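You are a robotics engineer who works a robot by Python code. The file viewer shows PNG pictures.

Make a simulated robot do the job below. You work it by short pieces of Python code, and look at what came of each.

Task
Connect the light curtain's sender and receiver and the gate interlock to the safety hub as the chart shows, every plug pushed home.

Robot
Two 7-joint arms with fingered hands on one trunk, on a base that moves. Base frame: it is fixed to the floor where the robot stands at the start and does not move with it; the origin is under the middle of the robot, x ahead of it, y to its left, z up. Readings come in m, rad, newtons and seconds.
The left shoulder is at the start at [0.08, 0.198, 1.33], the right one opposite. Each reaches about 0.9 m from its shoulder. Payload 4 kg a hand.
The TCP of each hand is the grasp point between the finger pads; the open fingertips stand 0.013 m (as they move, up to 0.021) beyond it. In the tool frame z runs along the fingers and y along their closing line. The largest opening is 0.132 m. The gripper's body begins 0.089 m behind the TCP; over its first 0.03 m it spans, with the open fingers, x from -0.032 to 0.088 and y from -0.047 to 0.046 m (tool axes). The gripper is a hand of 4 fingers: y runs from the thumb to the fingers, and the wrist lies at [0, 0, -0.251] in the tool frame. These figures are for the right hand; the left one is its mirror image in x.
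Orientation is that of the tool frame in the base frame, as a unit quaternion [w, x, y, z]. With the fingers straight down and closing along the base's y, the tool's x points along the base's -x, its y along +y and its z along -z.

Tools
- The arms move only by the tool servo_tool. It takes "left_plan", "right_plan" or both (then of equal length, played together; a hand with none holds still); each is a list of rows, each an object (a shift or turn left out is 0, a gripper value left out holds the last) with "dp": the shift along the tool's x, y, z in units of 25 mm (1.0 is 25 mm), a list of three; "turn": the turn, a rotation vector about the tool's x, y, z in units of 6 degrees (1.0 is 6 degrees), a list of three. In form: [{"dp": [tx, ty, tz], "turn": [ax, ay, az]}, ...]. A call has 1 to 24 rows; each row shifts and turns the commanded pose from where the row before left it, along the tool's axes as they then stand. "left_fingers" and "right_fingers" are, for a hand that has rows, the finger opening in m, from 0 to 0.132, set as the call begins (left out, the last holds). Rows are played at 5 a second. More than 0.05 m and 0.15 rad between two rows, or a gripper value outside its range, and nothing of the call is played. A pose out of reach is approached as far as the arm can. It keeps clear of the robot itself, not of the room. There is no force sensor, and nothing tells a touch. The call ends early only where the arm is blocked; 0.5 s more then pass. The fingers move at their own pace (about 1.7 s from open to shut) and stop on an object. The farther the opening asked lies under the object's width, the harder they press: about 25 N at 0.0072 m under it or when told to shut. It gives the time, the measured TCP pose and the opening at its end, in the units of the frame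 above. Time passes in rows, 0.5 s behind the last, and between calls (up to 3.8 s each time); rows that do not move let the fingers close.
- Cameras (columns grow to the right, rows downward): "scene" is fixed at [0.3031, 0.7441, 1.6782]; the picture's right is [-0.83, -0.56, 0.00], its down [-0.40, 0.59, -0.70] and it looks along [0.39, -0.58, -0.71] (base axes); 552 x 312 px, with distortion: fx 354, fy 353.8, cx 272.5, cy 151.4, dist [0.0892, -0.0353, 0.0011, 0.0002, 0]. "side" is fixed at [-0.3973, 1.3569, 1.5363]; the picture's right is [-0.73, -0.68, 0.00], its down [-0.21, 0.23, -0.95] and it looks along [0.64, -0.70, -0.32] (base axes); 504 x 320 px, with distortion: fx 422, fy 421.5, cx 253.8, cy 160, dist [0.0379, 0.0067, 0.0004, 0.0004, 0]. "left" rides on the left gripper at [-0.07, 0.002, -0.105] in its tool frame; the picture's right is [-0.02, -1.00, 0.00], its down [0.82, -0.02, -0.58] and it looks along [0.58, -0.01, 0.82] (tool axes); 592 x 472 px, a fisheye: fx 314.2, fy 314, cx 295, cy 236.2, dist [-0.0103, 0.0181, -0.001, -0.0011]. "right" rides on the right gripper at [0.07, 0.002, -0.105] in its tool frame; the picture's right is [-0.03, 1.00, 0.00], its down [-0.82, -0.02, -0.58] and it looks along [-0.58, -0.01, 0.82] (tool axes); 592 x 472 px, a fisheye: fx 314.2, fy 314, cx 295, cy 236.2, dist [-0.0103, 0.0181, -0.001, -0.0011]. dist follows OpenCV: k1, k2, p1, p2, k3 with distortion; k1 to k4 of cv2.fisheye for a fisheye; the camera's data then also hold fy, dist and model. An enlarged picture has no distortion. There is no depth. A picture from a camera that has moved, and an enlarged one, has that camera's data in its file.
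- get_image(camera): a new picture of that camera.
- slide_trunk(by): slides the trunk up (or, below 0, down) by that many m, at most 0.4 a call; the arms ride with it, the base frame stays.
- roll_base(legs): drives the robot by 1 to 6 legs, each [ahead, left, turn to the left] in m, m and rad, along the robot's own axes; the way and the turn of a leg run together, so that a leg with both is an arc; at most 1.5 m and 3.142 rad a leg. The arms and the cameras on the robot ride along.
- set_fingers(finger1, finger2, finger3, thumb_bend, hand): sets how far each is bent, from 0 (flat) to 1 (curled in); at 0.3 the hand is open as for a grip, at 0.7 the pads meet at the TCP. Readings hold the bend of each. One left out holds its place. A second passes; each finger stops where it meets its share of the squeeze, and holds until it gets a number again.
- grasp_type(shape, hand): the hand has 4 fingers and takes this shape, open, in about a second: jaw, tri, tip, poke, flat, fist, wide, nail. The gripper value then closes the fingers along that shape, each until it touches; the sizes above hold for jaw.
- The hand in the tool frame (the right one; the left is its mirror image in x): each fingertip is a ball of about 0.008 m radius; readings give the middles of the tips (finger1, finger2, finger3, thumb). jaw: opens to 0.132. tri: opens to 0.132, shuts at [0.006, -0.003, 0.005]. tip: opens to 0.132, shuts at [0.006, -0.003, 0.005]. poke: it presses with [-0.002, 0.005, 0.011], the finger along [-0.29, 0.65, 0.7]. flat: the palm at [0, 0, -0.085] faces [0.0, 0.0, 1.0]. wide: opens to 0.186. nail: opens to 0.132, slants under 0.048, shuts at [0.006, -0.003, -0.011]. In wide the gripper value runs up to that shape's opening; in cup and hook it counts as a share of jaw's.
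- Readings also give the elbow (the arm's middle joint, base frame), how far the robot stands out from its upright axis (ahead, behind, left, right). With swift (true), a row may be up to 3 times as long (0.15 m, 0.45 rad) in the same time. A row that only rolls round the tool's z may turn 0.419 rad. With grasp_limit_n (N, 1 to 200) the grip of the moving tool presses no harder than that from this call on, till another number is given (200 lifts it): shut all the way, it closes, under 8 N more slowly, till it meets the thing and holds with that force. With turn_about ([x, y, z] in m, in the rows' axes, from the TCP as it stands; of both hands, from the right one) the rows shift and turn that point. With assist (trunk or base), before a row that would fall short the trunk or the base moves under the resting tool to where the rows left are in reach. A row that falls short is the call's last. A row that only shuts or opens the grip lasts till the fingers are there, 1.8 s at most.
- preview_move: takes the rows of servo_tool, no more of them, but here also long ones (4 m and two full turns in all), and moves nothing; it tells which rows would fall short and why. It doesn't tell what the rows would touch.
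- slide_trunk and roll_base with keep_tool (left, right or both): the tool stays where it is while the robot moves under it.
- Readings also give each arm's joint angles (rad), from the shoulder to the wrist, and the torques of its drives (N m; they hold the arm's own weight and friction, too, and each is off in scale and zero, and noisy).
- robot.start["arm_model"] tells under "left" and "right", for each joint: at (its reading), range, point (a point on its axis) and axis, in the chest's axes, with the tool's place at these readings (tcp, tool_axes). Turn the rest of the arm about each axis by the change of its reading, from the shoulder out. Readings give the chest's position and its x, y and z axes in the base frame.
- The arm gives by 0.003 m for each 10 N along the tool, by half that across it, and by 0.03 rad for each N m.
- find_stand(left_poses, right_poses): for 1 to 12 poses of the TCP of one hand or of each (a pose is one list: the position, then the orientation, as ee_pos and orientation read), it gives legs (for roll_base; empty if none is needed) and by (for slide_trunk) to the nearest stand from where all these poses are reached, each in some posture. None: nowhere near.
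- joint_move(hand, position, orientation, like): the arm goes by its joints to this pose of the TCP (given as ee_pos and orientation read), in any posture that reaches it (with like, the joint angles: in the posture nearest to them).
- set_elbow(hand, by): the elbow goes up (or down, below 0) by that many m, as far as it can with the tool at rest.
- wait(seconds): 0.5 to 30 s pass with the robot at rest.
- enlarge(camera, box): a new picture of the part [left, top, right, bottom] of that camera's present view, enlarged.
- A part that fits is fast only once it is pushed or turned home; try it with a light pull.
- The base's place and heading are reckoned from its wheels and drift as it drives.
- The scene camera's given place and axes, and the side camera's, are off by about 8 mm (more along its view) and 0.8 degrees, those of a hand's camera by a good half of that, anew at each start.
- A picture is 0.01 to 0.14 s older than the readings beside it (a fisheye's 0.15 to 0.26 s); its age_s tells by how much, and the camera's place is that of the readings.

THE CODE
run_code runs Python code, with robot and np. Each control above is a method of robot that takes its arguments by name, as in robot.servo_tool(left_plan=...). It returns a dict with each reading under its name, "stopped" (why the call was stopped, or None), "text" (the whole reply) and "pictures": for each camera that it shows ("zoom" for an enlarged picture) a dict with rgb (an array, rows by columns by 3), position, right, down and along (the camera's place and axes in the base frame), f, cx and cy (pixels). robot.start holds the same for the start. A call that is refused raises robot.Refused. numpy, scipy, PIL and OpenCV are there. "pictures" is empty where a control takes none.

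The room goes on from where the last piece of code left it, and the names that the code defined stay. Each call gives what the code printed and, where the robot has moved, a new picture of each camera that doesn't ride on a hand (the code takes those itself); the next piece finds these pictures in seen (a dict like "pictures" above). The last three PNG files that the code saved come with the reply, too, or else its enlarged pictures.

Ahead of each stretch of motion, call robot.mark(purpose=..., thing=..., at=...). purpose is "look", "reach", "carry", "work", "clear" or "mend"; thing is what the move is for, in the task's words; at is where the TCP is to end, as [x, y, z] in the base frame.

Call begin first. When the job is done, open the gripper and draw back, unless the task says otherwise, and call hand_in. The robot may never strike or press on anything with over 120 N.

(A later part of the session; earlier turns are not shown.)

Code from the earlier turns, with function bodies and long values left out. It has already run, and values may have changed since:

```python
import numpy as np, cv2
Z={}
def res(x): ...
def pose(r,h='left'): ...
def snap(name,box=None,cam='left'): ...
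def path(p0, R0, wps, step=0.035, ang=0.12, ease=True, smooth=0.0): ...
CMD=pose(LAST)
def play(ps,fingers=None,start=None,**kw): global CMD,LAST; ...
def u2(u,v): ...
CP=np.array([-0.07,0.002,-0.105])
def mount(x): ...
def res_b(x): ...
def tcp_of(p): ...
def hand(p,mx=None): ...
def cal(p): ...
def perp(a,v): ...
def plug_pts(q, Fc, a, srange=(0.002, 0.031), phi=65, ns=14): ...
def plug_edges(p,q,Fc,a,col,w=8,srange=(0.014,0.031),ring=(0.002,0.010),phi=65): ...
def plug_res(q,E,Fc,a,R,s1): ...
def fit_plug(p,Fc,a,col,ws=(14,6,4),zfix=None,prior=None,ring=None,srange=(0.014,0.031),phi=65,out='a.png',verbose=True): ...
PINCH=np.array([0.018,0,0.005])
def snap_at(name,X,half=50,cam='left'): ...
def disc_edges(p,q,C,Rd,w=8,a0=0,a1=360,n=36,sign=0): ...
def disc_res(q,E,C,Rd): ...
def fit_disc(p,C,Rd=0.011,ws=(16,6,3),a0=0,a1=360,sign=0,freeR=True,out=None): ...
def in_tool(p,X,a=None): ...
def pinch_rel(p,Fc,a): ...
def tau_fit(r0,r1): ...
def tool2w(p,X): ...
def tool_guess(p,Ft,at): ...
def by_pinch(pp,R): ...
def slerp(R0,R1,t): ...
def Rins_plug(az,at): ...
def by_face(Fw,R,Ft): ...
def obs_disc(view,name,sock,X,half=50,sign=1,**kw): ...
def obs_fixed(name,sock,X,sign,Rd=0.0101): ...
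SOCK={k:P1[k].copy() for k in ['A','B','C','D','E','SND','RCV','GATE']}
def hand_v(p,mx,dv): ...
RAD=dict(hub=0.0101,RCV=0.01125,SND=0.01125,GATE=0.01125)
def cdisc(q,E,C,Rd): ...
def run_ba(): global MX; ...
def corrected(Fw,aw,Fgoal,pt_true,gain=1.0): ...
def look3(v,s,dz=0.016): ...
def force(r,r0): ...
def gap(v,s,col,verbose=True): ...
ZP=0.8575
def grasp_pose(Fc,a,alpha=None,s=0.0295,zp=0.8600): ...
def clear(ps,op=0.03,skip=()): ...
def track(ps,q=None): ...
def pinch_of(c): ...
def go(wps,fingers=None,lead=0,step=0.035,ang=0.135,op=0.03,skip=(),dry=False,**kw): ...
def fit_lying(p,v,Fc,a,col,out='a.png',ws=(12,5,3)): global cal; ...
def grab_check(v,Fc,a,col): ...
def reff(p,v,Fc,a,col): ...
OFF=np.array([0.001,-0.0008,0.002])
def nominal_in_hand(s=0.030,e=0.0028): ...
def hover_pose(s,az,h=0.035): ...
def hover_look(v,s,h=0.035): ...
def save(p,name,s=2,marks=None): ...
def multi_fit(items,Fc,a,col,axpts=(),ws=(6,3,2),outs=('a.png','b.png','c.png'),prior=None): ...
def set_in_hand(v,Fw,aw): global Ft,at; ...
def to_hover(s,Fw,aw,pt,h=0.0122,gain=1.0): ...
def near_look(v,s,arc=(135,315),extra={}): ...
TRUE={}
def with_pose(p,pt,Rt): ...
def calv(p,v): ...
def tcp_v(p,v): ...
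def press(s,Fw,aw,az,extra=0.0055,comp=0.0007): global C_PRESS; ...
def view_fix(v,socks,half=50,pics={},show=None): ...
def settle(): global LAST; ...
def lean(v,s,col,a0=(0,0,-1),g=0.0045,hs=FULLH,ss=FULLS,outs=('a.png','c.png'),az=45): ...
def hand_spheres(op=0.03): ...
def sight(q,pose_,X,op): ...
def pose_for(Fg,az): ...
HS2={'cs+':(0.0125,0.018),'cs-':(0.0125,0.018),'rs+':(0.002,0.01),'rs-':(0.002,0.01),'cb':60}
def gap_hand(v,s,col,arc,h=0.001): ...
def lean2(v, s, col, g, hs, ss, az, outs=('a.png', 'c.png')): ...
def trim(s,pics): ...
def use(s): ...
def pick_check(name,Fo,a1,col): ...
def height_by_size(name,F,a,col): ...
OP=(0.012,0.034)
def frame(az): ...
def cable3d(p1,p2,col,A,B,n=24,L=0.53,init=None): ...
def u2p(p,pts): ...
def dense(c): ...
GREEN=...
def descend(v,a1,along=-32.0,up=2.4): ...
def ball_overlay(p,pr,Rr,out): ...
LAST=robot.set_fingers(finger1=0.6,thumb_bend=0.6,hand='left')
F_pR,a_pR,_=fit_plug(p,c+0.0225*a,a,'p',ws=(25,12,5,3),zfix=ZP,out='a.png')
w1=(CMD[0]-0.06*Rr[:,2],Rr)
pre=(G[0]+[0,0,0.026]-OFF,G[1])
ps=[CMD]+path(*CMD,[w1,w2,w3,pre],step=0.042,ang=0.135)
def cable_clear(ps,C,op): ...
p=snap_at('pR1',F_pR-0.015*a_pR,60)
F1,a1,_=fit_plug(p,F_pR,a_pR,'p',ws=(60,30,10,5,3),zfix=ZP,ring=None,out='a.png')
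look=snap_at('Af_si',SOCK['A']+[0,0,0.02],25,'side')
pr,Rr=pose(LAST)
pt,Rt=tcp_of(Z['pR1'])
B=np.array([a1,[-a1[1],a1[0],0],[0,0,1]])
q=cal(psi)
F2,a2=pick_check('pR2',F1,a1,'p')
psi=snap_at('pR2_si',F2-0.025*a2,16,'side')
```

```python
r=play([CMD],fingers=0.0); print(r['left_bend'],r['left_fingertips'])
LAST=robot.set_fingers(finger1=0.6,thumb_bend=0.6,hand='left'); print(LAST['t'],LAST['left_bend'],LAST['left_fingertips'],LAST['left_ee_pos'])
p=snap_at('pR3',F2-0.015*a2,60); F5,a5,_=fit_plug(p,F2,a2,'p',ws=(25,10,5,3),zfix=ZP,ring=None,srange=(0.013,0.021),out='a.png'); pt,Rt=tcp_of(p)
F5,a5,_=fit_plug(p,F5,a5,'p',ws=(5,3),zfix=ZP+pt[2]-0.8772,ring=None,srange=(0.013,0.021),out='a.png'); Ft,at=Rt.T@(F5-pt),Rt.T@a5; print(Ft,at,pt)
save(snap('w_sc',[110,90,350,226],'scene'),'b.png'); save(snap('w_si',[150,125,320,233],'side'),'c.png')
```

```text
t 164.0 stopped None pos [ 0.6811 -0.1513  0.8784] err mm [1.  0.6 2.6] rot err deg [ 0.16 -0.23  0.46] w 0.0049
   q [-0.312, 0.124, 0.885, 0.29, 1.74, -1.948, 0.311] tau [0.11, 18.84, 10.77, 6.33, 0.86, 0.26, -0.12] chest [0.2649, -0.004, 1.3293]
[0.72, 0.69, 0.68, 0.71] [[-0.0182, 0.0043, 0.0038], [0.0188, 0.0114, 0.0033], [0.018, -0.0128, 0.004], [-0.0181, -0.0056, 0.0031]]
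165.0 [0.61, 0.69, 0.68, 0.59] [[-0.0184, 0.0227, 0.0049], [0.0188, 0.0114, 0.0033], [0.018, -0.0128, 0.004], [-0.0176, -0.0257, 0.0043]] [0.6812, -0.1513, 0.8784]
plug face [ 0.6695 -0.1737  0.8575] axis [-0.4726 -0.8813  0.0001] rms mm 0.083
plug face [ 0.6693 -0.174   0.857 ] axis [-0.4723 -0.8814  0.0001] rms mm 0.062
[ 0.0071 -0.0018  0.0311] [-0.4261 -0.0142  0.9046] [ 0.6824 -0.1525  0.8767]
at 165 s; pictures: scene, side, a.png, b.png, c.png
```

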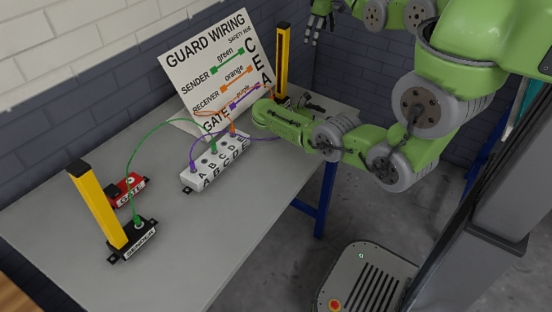

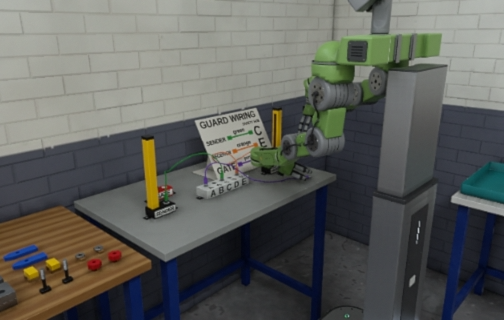

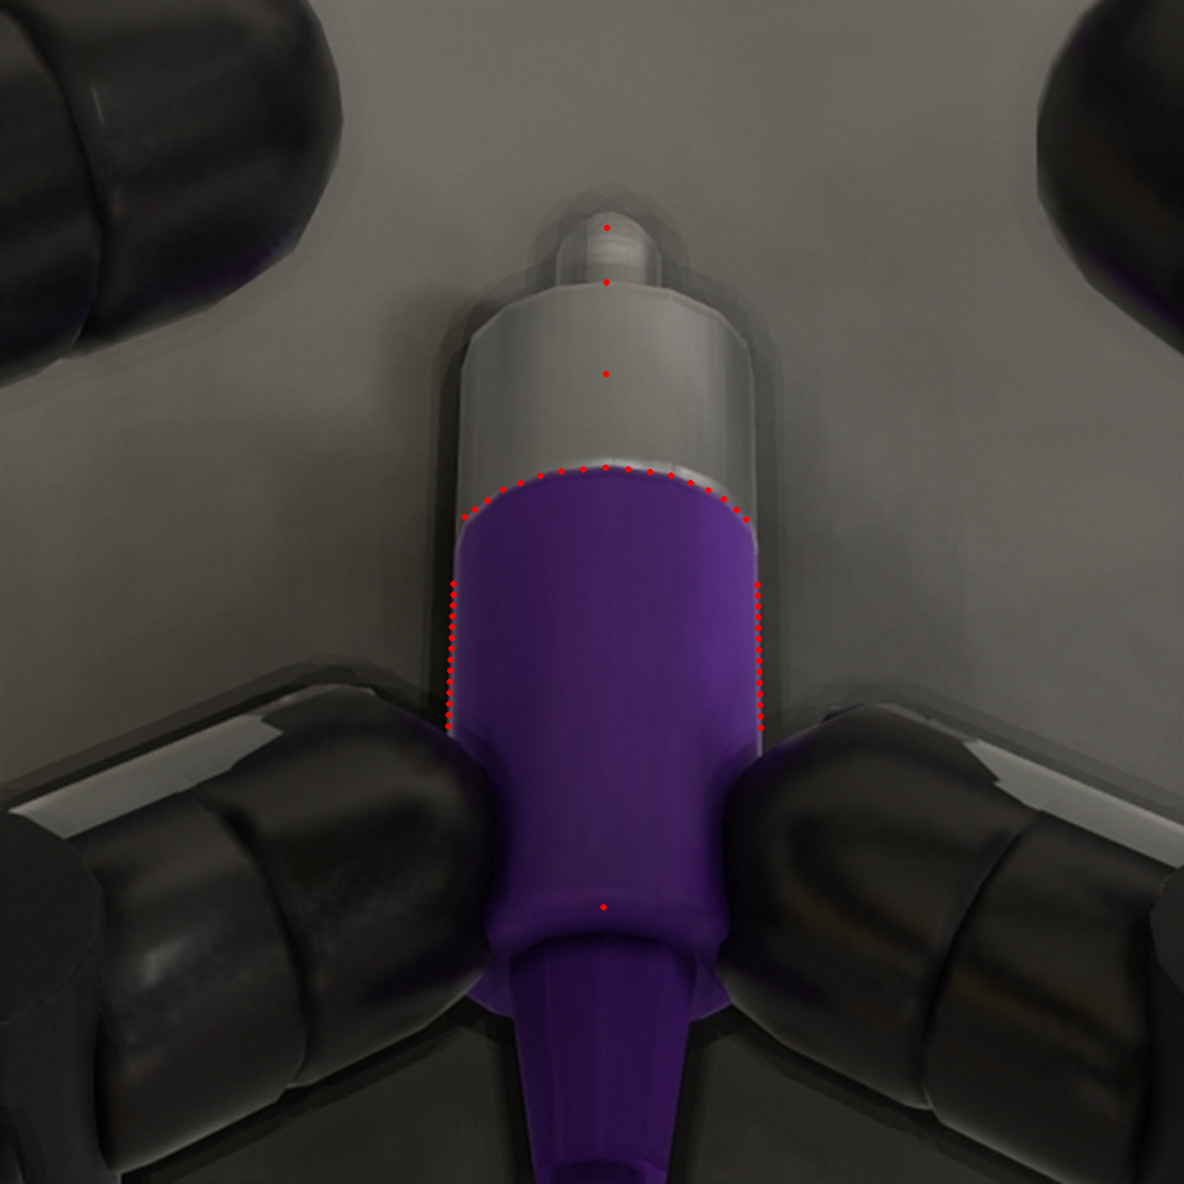

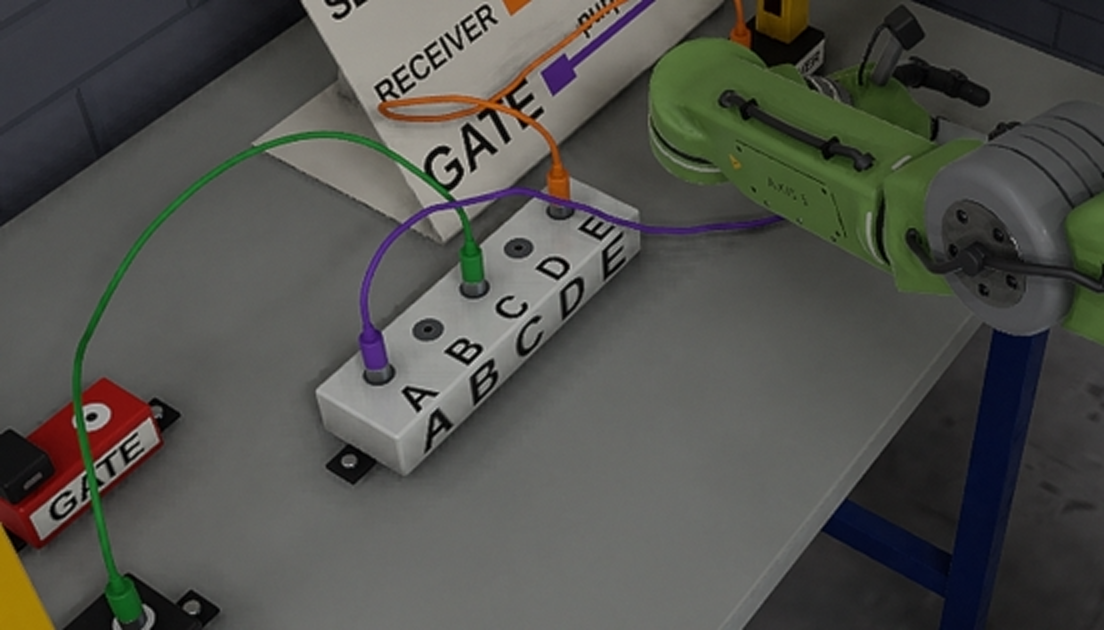

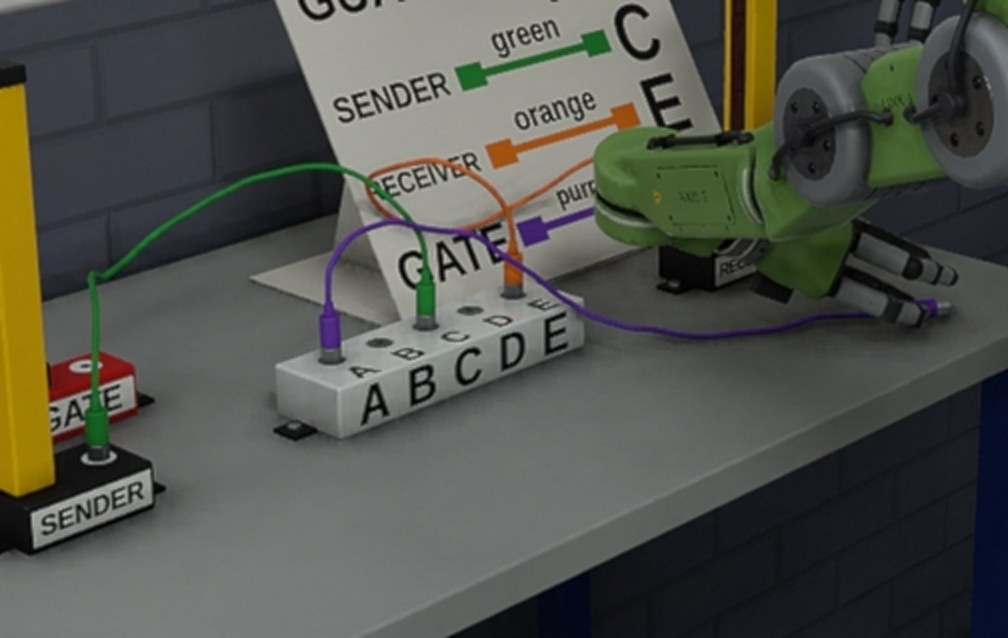

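```python
AZ=30; fR,lR,BR=frame(AZ); ARC=(130+AZ-45,320+AZ-45)
Fg=SOCK['GATE']-0.058*fR-0.014*lR+[0,0,0.030]; st=pose_for(Fg,AZ); st=(st[0]-OFF,st[1]); R=st[1]
up=(CMD[0]+[0.003,0.008,0.045],CMD[1]); m1=(np.array([0.715,0.02,0.99]),slerp(CMD[1],R,0.62)); m2=(np.array([0.745,0.25,0.98]),slerp(CMD[1],R,0.9)); m2b=(np.array([0.775,0.34,0.972]),slerp(CMD[1],R,0.98)); m3=(np.array([0.84,0.378,0.958]),R)
ps=path(*CMD,[up,m1,m2,m2b,m3,st],step=0.04,ang=0.135); print(len(ps),Fg,st[0],'green',cable_clear(ps[-6:],GREEN,OP))
cam=st[0]+OFF+st[1]@CP; HS=hand_spheres(OP); S=st[0]+OFF+HS[:48,:3]@st[1].T; S=np.vstack([np.c_[S,HS[:48,3]]]+[np.r_[np.array(Fg)+[0,0,h],0.0075] for h in (-0.005,0.005,0.015,0.03)])
d=SOCK['GATE']-cam; d/=np.linalg.norm(d); v=S[:,:3]-cam; dist=np.linalg.norm(v-(v@d)[:,None]*d,axis=1)-S[:,3]; print('disc sight',dist.min()*1e3,dist.argmin())
ps=go([up,m1,m2,m2b,m3,st],op=OP,step=0.04,dry=True)
```

```text
23 [0.9522 0.3731 0.9201] [0.9348 0.3627 0.9432] green [(127, 27), (94, 15), (66, 15), (50, 15), (38, 15), (32, 15)]
disc sight 1.6795429945501619 49
rows 23 clear {'table': (np.float64(21.1), 0, [0.018, -0.014, 0.005]), 'plugA': (np.float64(23.0), 20, [-0.018, 0.04, -0.009])}
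every row is in reach
left fingertips at the last pose, as now bent (base frame): [[0.934, 0.337, 0.935], [0.955, 0.363, 0.951], [0.943, 0.384, 0.951], [0.91, 0.378, 0.934]]
at 165 s; pictures: scene, side
```

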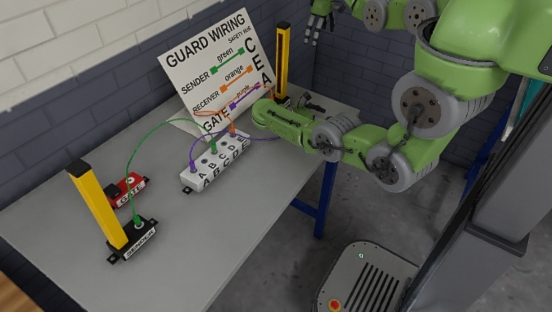

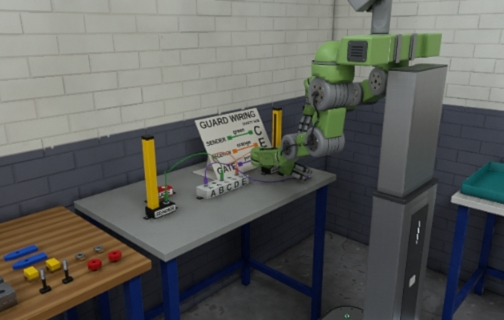

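```python
robot.mark(purpose='carry',thing='purple plug to the gate interlock',at=(SOCK['GATE']+[-0.017,-0.01,0.04]).tolist())
r=play(ps); settle(); print(LAST['left_bend'],LAST['left_fingertips'])
save(snap('x'),'a.png',s=2); save(snap('w_sc',[90,100,290,213],'scene'),'b.png'); save(snap('w_si',[135,130,265,212],'side'),'c.png')
```

```text
t 170.7 stopped None pos [0.9342 0.3635 0.9451] err mm [-0.6  0.8  1.9] rot err deg [ 0.09 -0.02  0.24] w 0.0339
   q [0.23, 0.314, 0.651, 0.953, 0.449, -1.796, -0.723] tau [0.2, 22.15, 11.62, 7.44, -0.22, 0.33, -0.08] chest [0.2647, -0.0025, 1.3301]
[0.6, 0.69, 0.68, 0.59] [[-0.0182, 0.0243, 0.0051], [0.0179, 0.0095, 0.0037], [0.018, -0.0128, 0.004], [-0.0176, -0.0257, 0.0043]]
at 171 s; pictures: scene, side, a.png, b.png, c.png
```

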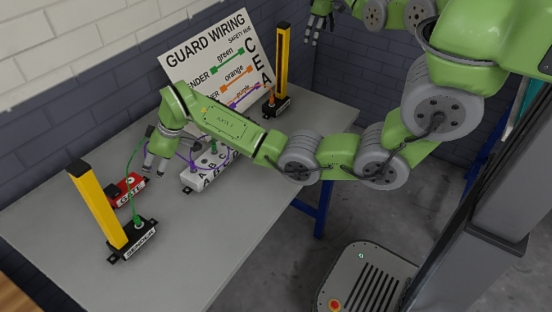

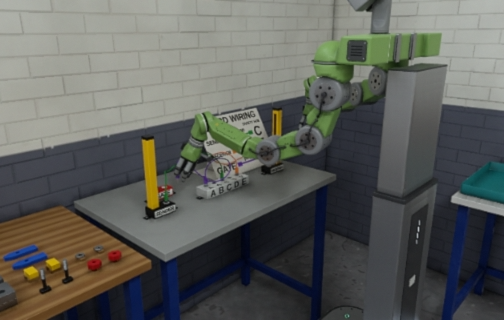

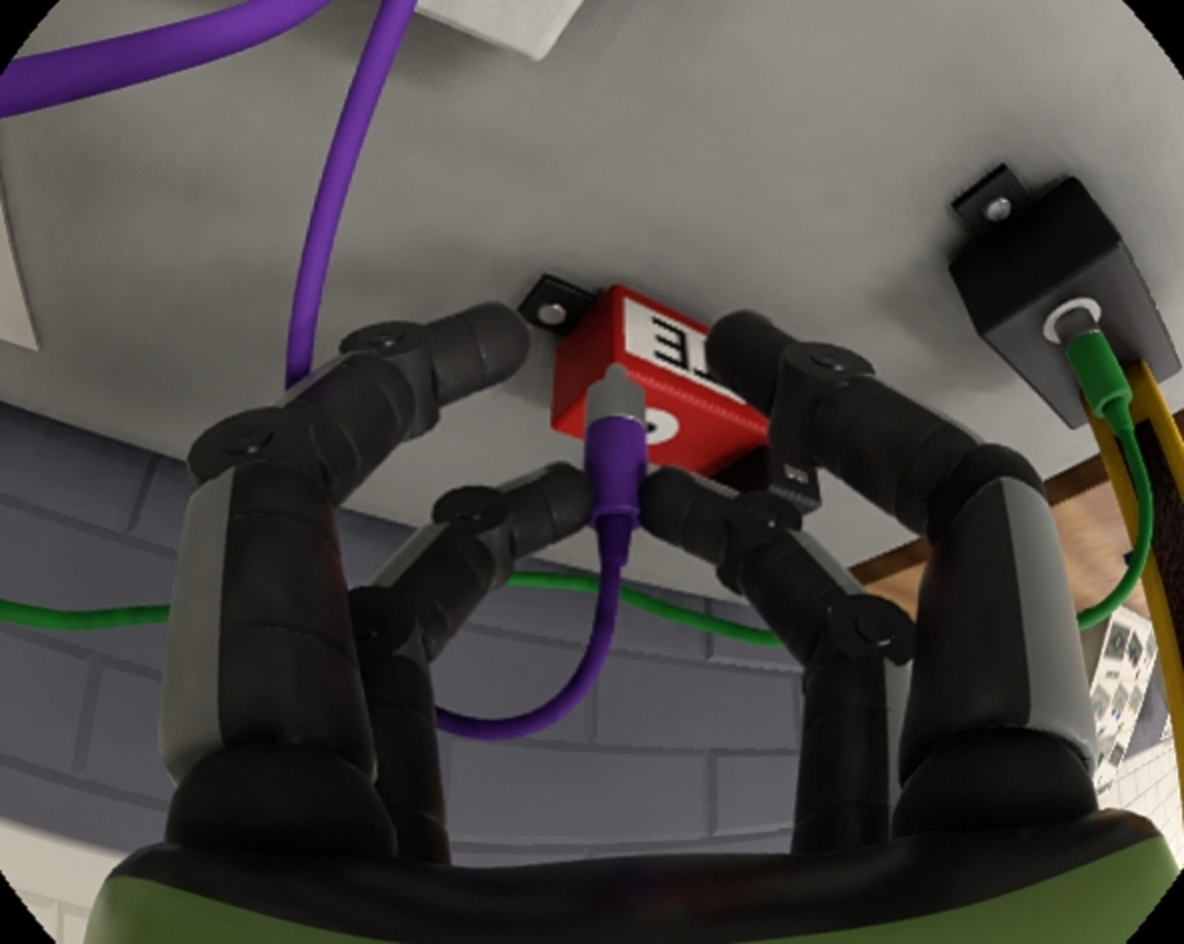

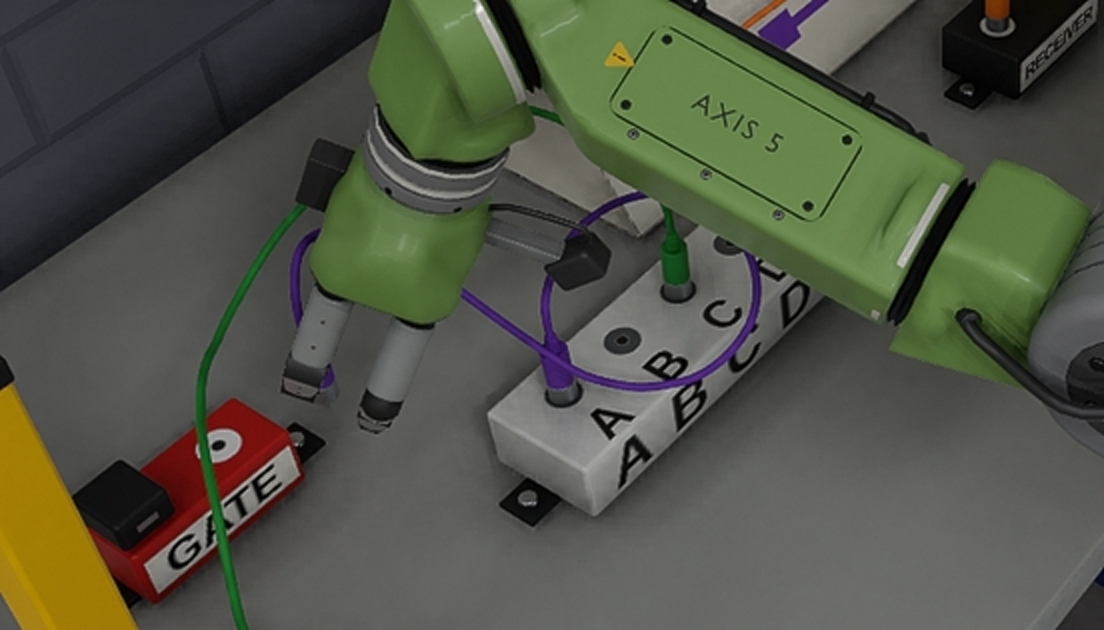

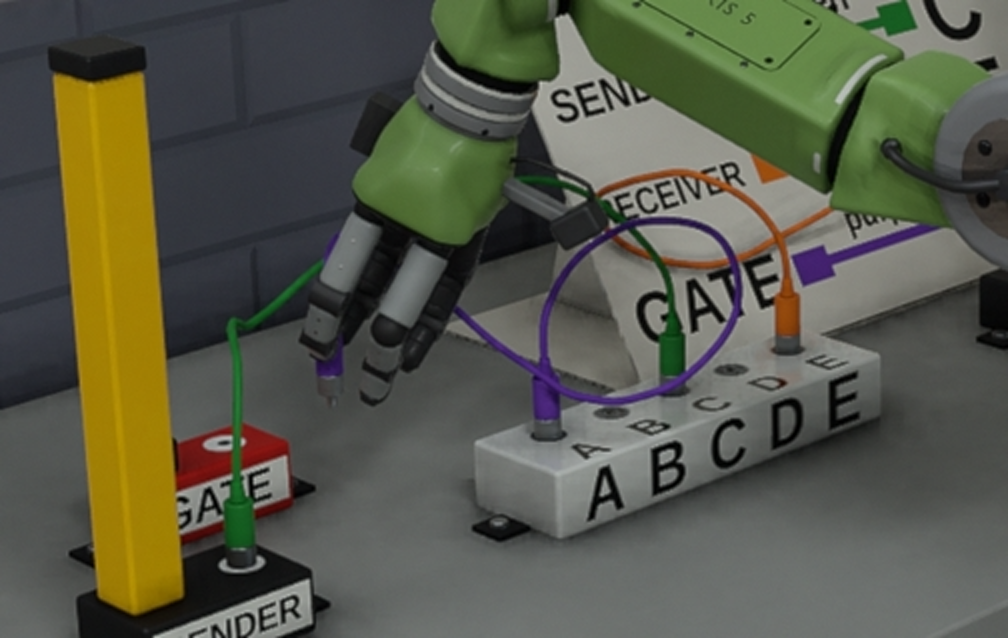

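```python
RAD['GATE']=RAD['SND']
trim('GATE',[Z['G0_si'],Z['G0_sc']])
view_fix('u1',{'GATE':dict(a0=60,a1=180)},show='b.png')
ph=snap_at('u1_p',Fg+[0,0,0.012],55); psc=snap_at('u1_sc',Fg+[0,0,0.01],25,'scene'); psi=snap_at('u1_si',Fg+[0,0,0.01],18,'side')
pt,Rt=TRUE['u1']; Fw,aw=pt+Rt@Ft,Rt@at; print(Fw-Fg,aw)
qh,qsc,qsi=[calv(p,'u1') for p in (ph,psc,psi)]
SS6={'cs+':(0.0125,0.016),'cs-':(0.0125,0.03),'rs+':(0.002,0.009),'rs-':(0.002,0.009),'cb':45}
Fw,aw=multi_fit([(ph,qh,HS2,0.00008),(psi,qsi,SS6,0.0002)],Fw,aw,'p',ws=(10,5,3,2),outs=('a.png','c.png'))
print('face rel socket [fwd,left,up]',BR@(Fw-SOCK['GATE'])*1e3,'lean',np.degrees(-(BR@aw)[:2])); old=(Ft,at); pt=set_in_hand('u1',Fw,aw)
```

```text
disc [0.9937 0.4151 0.8908] R mm 11.126 rms mm 0.161
disc [0.9957 0.4138 0.8892] R mm 11.126 rms mm 0.164
trim GATE {'side': array([ 0.0792,  0.1202, -0.0046]), 'scene': array([0.3113, 0.1319, 0.2182])}
disc [0.996  0.4161 0.8912] R mm 11.126 rms mm 0.023
view u1 [ 0.1795 -1.2917 -1.7691] [-0.0009 -0.0073 -0.0086] cost 5.8 true-cmd [ 0.217  -2.1313  2.5062]
[-0.0008 -0.0012  0.0005] [ 0.0011  0.0014 -1.    ]
face [0.9527 0.3729 0.9193] axis [-0.0258 -0.0042 -0.9997] dR [-0.0036 -0.0006] cost 23.1 sd [0.0683 0.0451 0.0483] [0.2351 0.2454]
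face rel socket [fwd,left,up] [-57.5967 -14.4372  29.2203] lean [ 1.3992 -0.5322]
in hand [ 0.0081 -0.002   0.0331] [-0.4494 -0.023   0.8931] theta 26.7 s 29.5 off [-3.3935  1.277  -1.6746]
at 171 s; pictures: b.png, a.png, c.png
```

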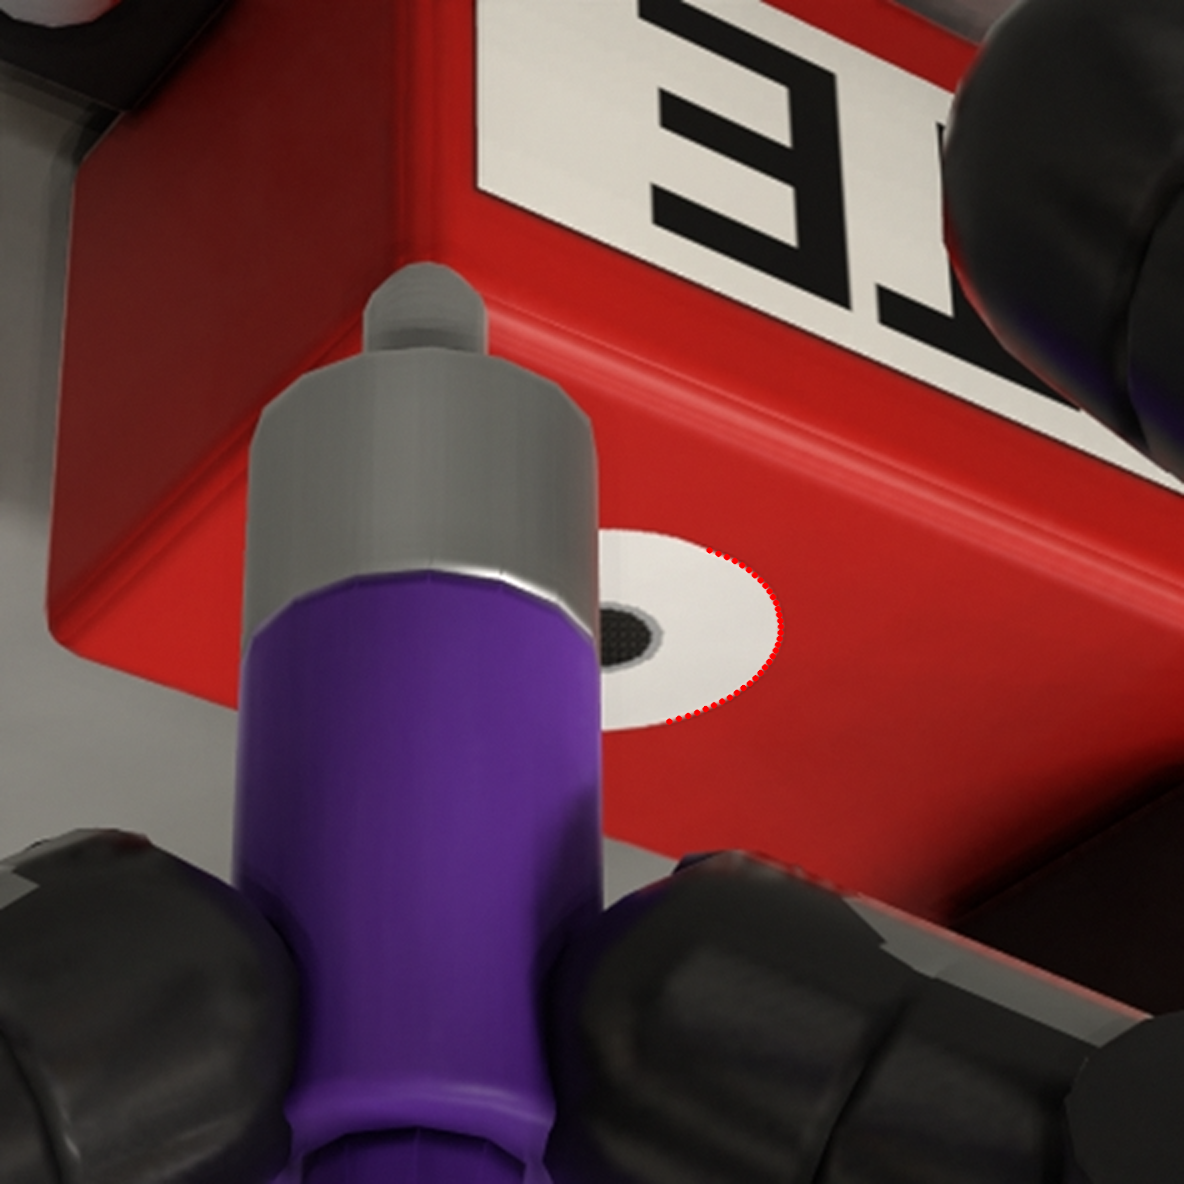

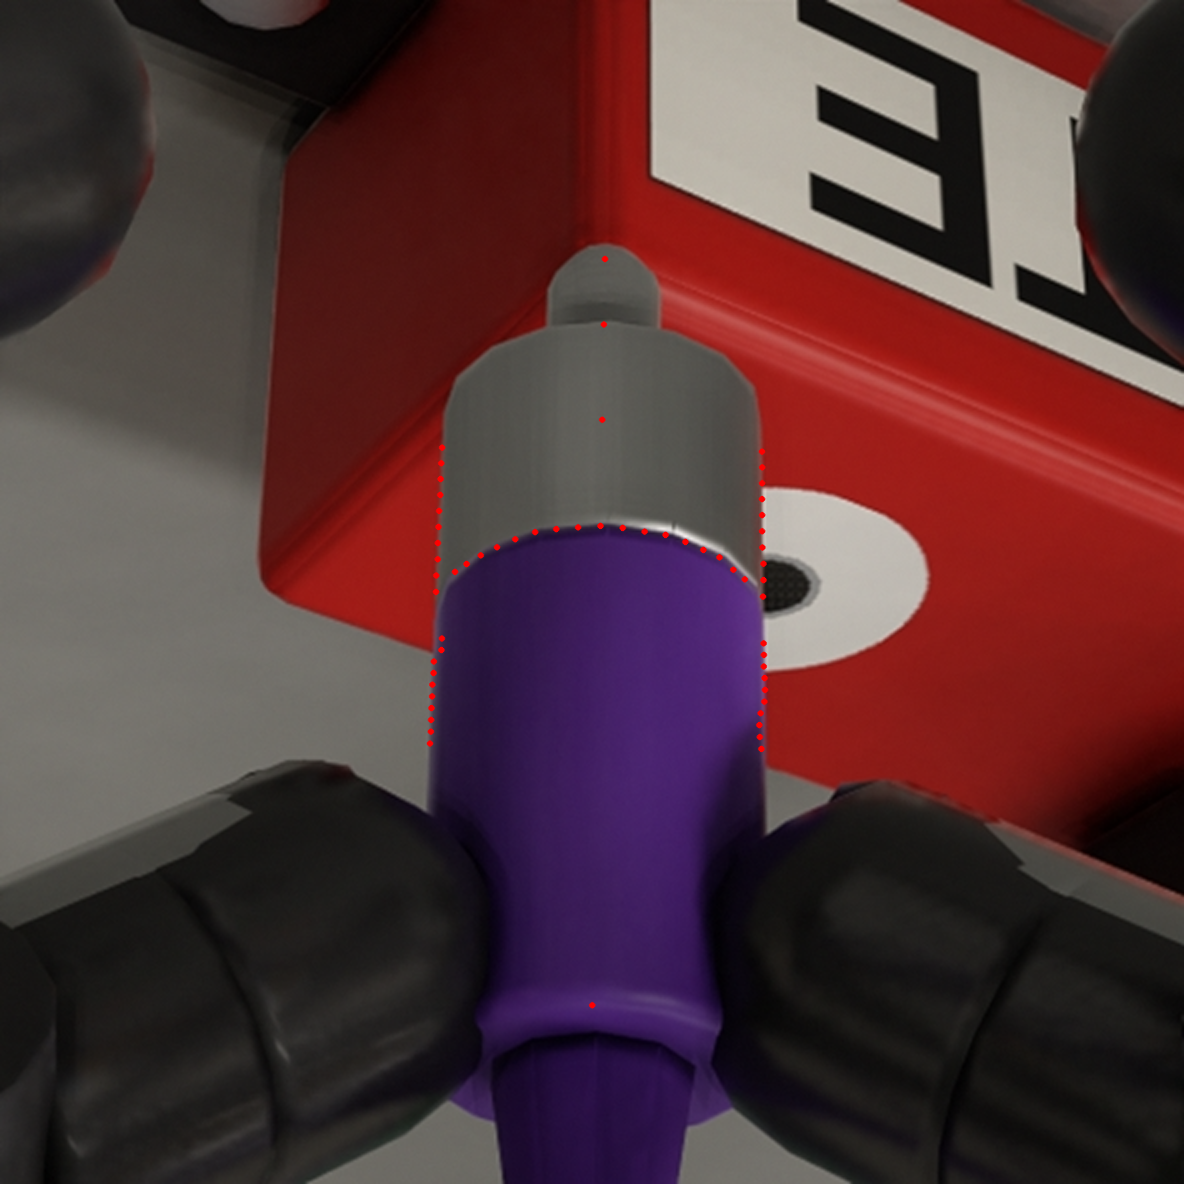

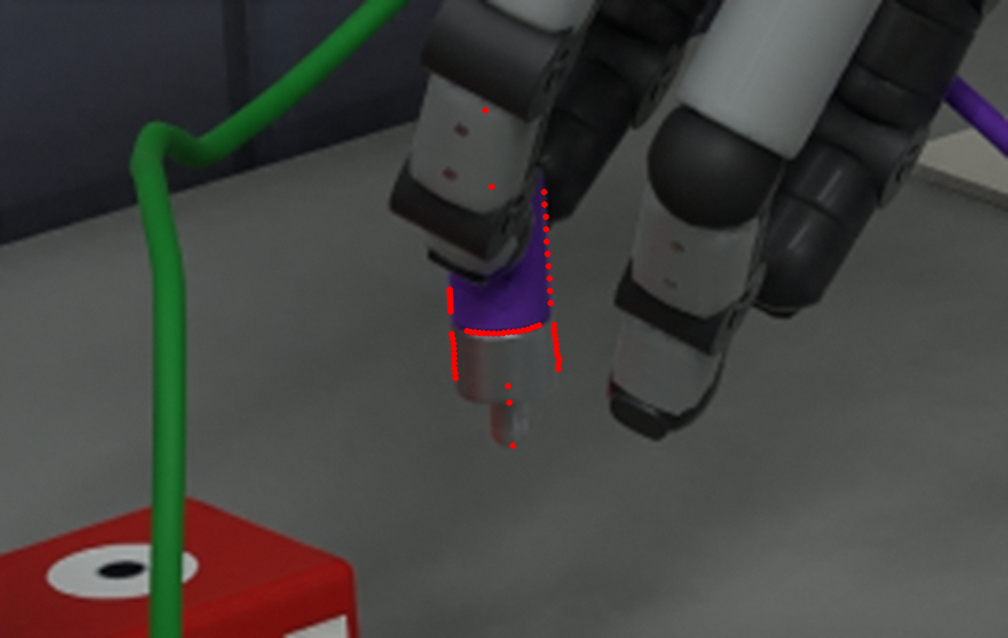

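```python
goal=corrected(Fw,aw,SOCK['GATE']+[0,0,0.0128],pt,0.8)
wa=(goal[0]-0.036*fR-0.008*lR+[0,0,0.006],slerp(CMD[1],goal[1],0.6)); wb=(goal[0]-0.004*fR-0.001*lR+[0,0,0.005],goal[1])
ps=path(*CMD,[wa,wb,goal],step=0.013,ang=0.05)+[goal]; print(len(ps),clear([(p_+OFF,R_) for p_,R_ in ps],OP))
robot.mark(purpose='carry',thing='purple plug to the gate interlock',at=goal[0].tolist())
r=play(ps); R_free=r; print(r['left_fingertips'])
Fw,aw,pt=near_look('u2','GATE',arc=ARC)
```

```text
8 {'gate': (np.float64(19.4), 6, [-0.018, 0.025, 0.005]), 'gatehead': (np.float64(23.2), 6, [0.018, -0.024, -0.004])}
t 173.2 stopped None pos [0.9773 0.405  0.9296] err mm [0.3 1.  3.2] rot err deg [0.18 0.01 0.38] w 0.0339
   q [0.286, 0.552, 0.463, 0.761, 0.372, -1.573, -0.857] tau [0.07, 24.81, 11.7, 7.68, -0.17, 0.36, -0.11] chest [0.2648, -0.0024, 1.3301]
[[-0.0182, 0.0243, 0.0051], [0.0179, 0.0095, 0.0037], [0.018, -0.0128, 0.004], [-0.0176, -0.0257, 0.0043]]
disc [0.9956 0.4161 0.8902] R mm 11.126 rms mm 0.035
view u2 [-0.1841 -1.9141 -0.1439] [-0.0006  0.0048 -0.0015] cost 5.4 true-cmd [ 0.0072 -0.7158  2.5632]
pred [-0.0002  0.0014  0.0129] [-0.0055  0.0009 -1.    ]
at 173 s; pictures: scene, side, a.png, b.png, c.png
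```

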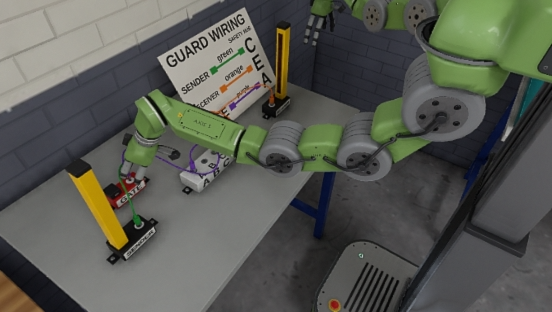

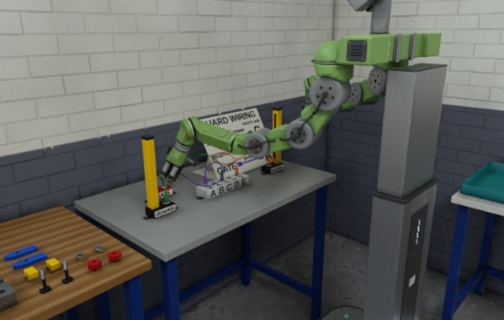

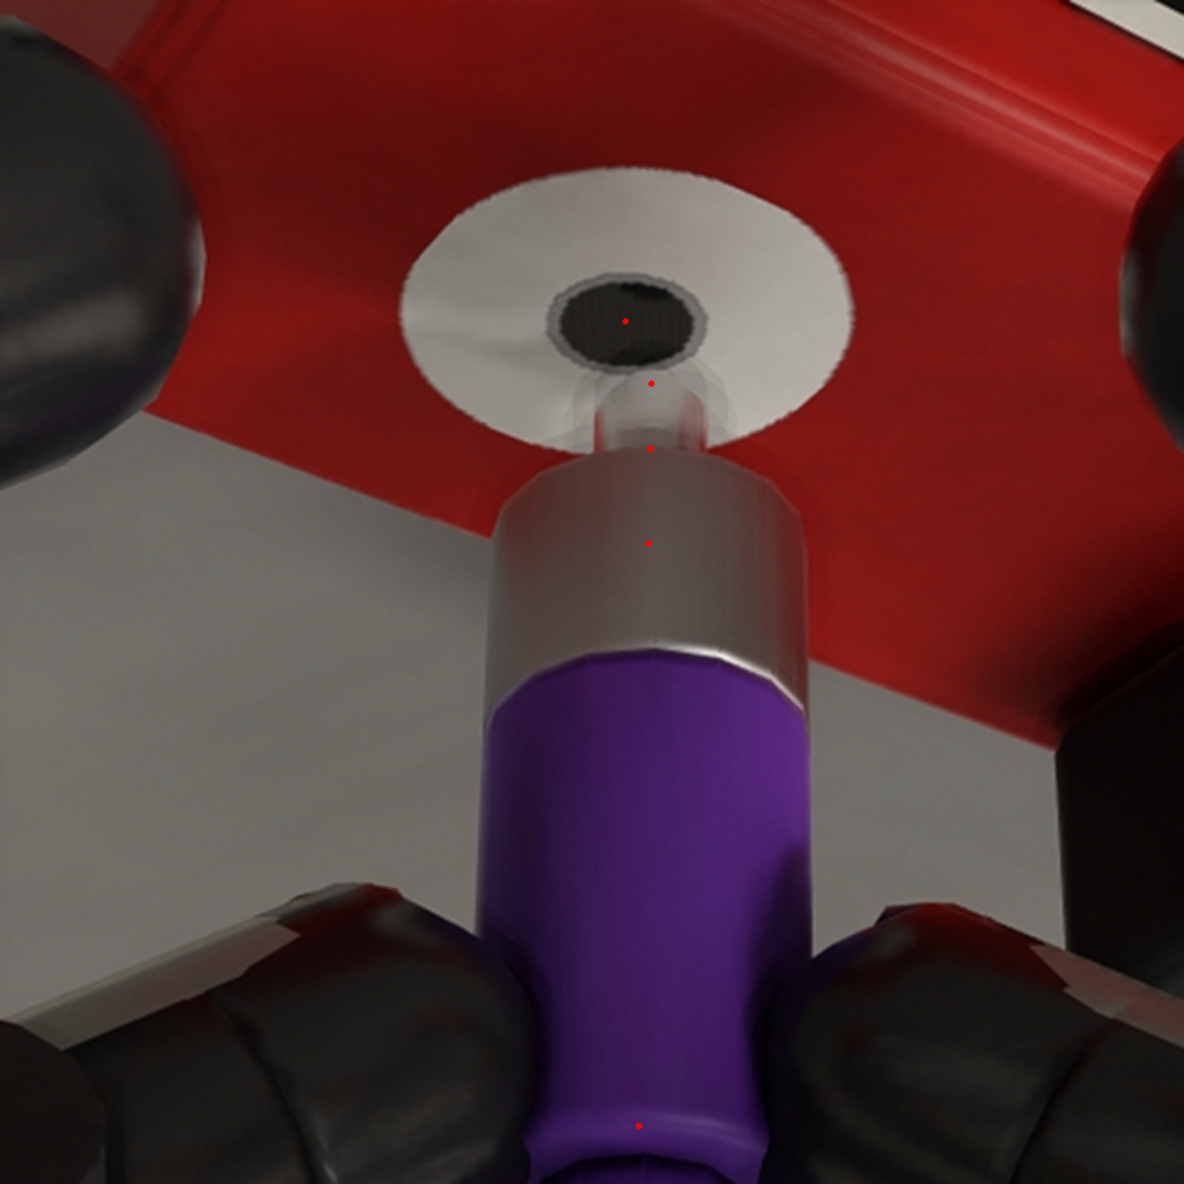

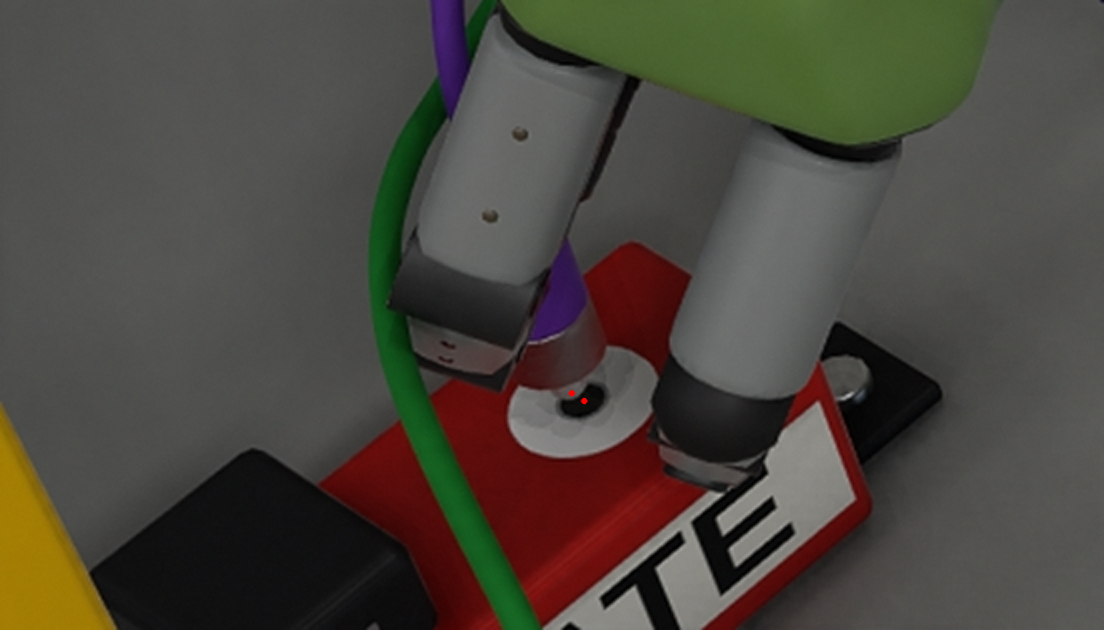

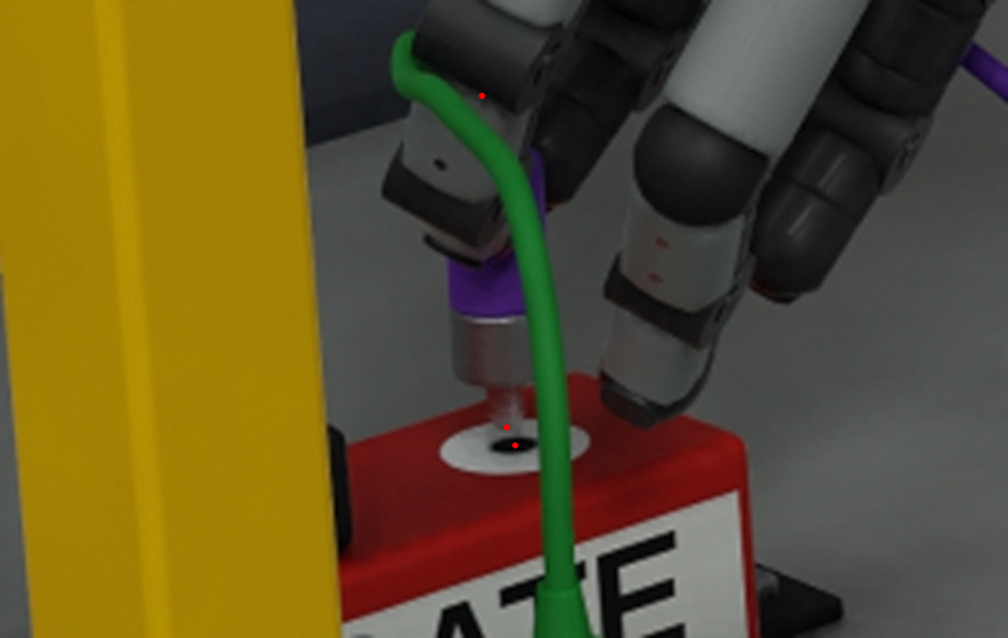

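```python
ph,psc,psi=Z['u2_p'],Z['u2_sc'],Z['u2_si']; qh,qsc,qsi=[calv(p,'u2') for p in (ph,psc,psi)]
SS7={'cs+':(0.0125,0.017),'cs-':(0.029,0.033),'rs+':(0.002,0.009),'cb':22}
SC7={'cs-':(0.0125,0.024),'rs-':(0.002,0.009)}
HS7={'cs+':(0.0125,0.019),'cs-':(0.0125,0.019),'rs+':(0.002,0.01),'rs-':(0.002,0.01),'cb':60}
Fw2,aw2=multi_fit([(ph,qh,HS7,0.00008),(psc,qsc,SC7,0.0003),(psi,qsi,SS7,0.0002)],Fw,aw,'p',ws=(4,3,2),axpts=[(qsi,u2(505,400),0.0001)])
print('face rel socket [fwd,left,up]',BR@(Fw2-SOCK['GATE'])*1e3,'lean',np.degrees(-(BR@aw2)[:2]),'| pred',BR@(Fw-SOCK['GATE'])*1e3,np.degrees(-(BR@aw)[:2])); pt=set_in_hand('u2',Fw2,aw2)
```

```text
face [0.9951 0.4155 0.9032] axis [ 0.0083  0.0081 -0.9999] dR [-0.0265 -0.0877 -0.1022] cost 15.1 sd [0.0696 0.0455 0.0443] [0.1759 0.2021]
face rel socket [fwd,left,up] [ 0.3632  1.3086 13.1724] lean [-0.6442 -0.1641] | pred [ 0.5458  1.3131 12.8726] [ 0.2455 -0.2008]
in hand [ 0.0081 -0.0019  0.0327] [-0.4354 -0.0223  0.8999] theta 25.8 s 29.3 off [-2.8447  1.2941 -1.3444]
at 173 s; pictures: a.png, b.png, c.png
```

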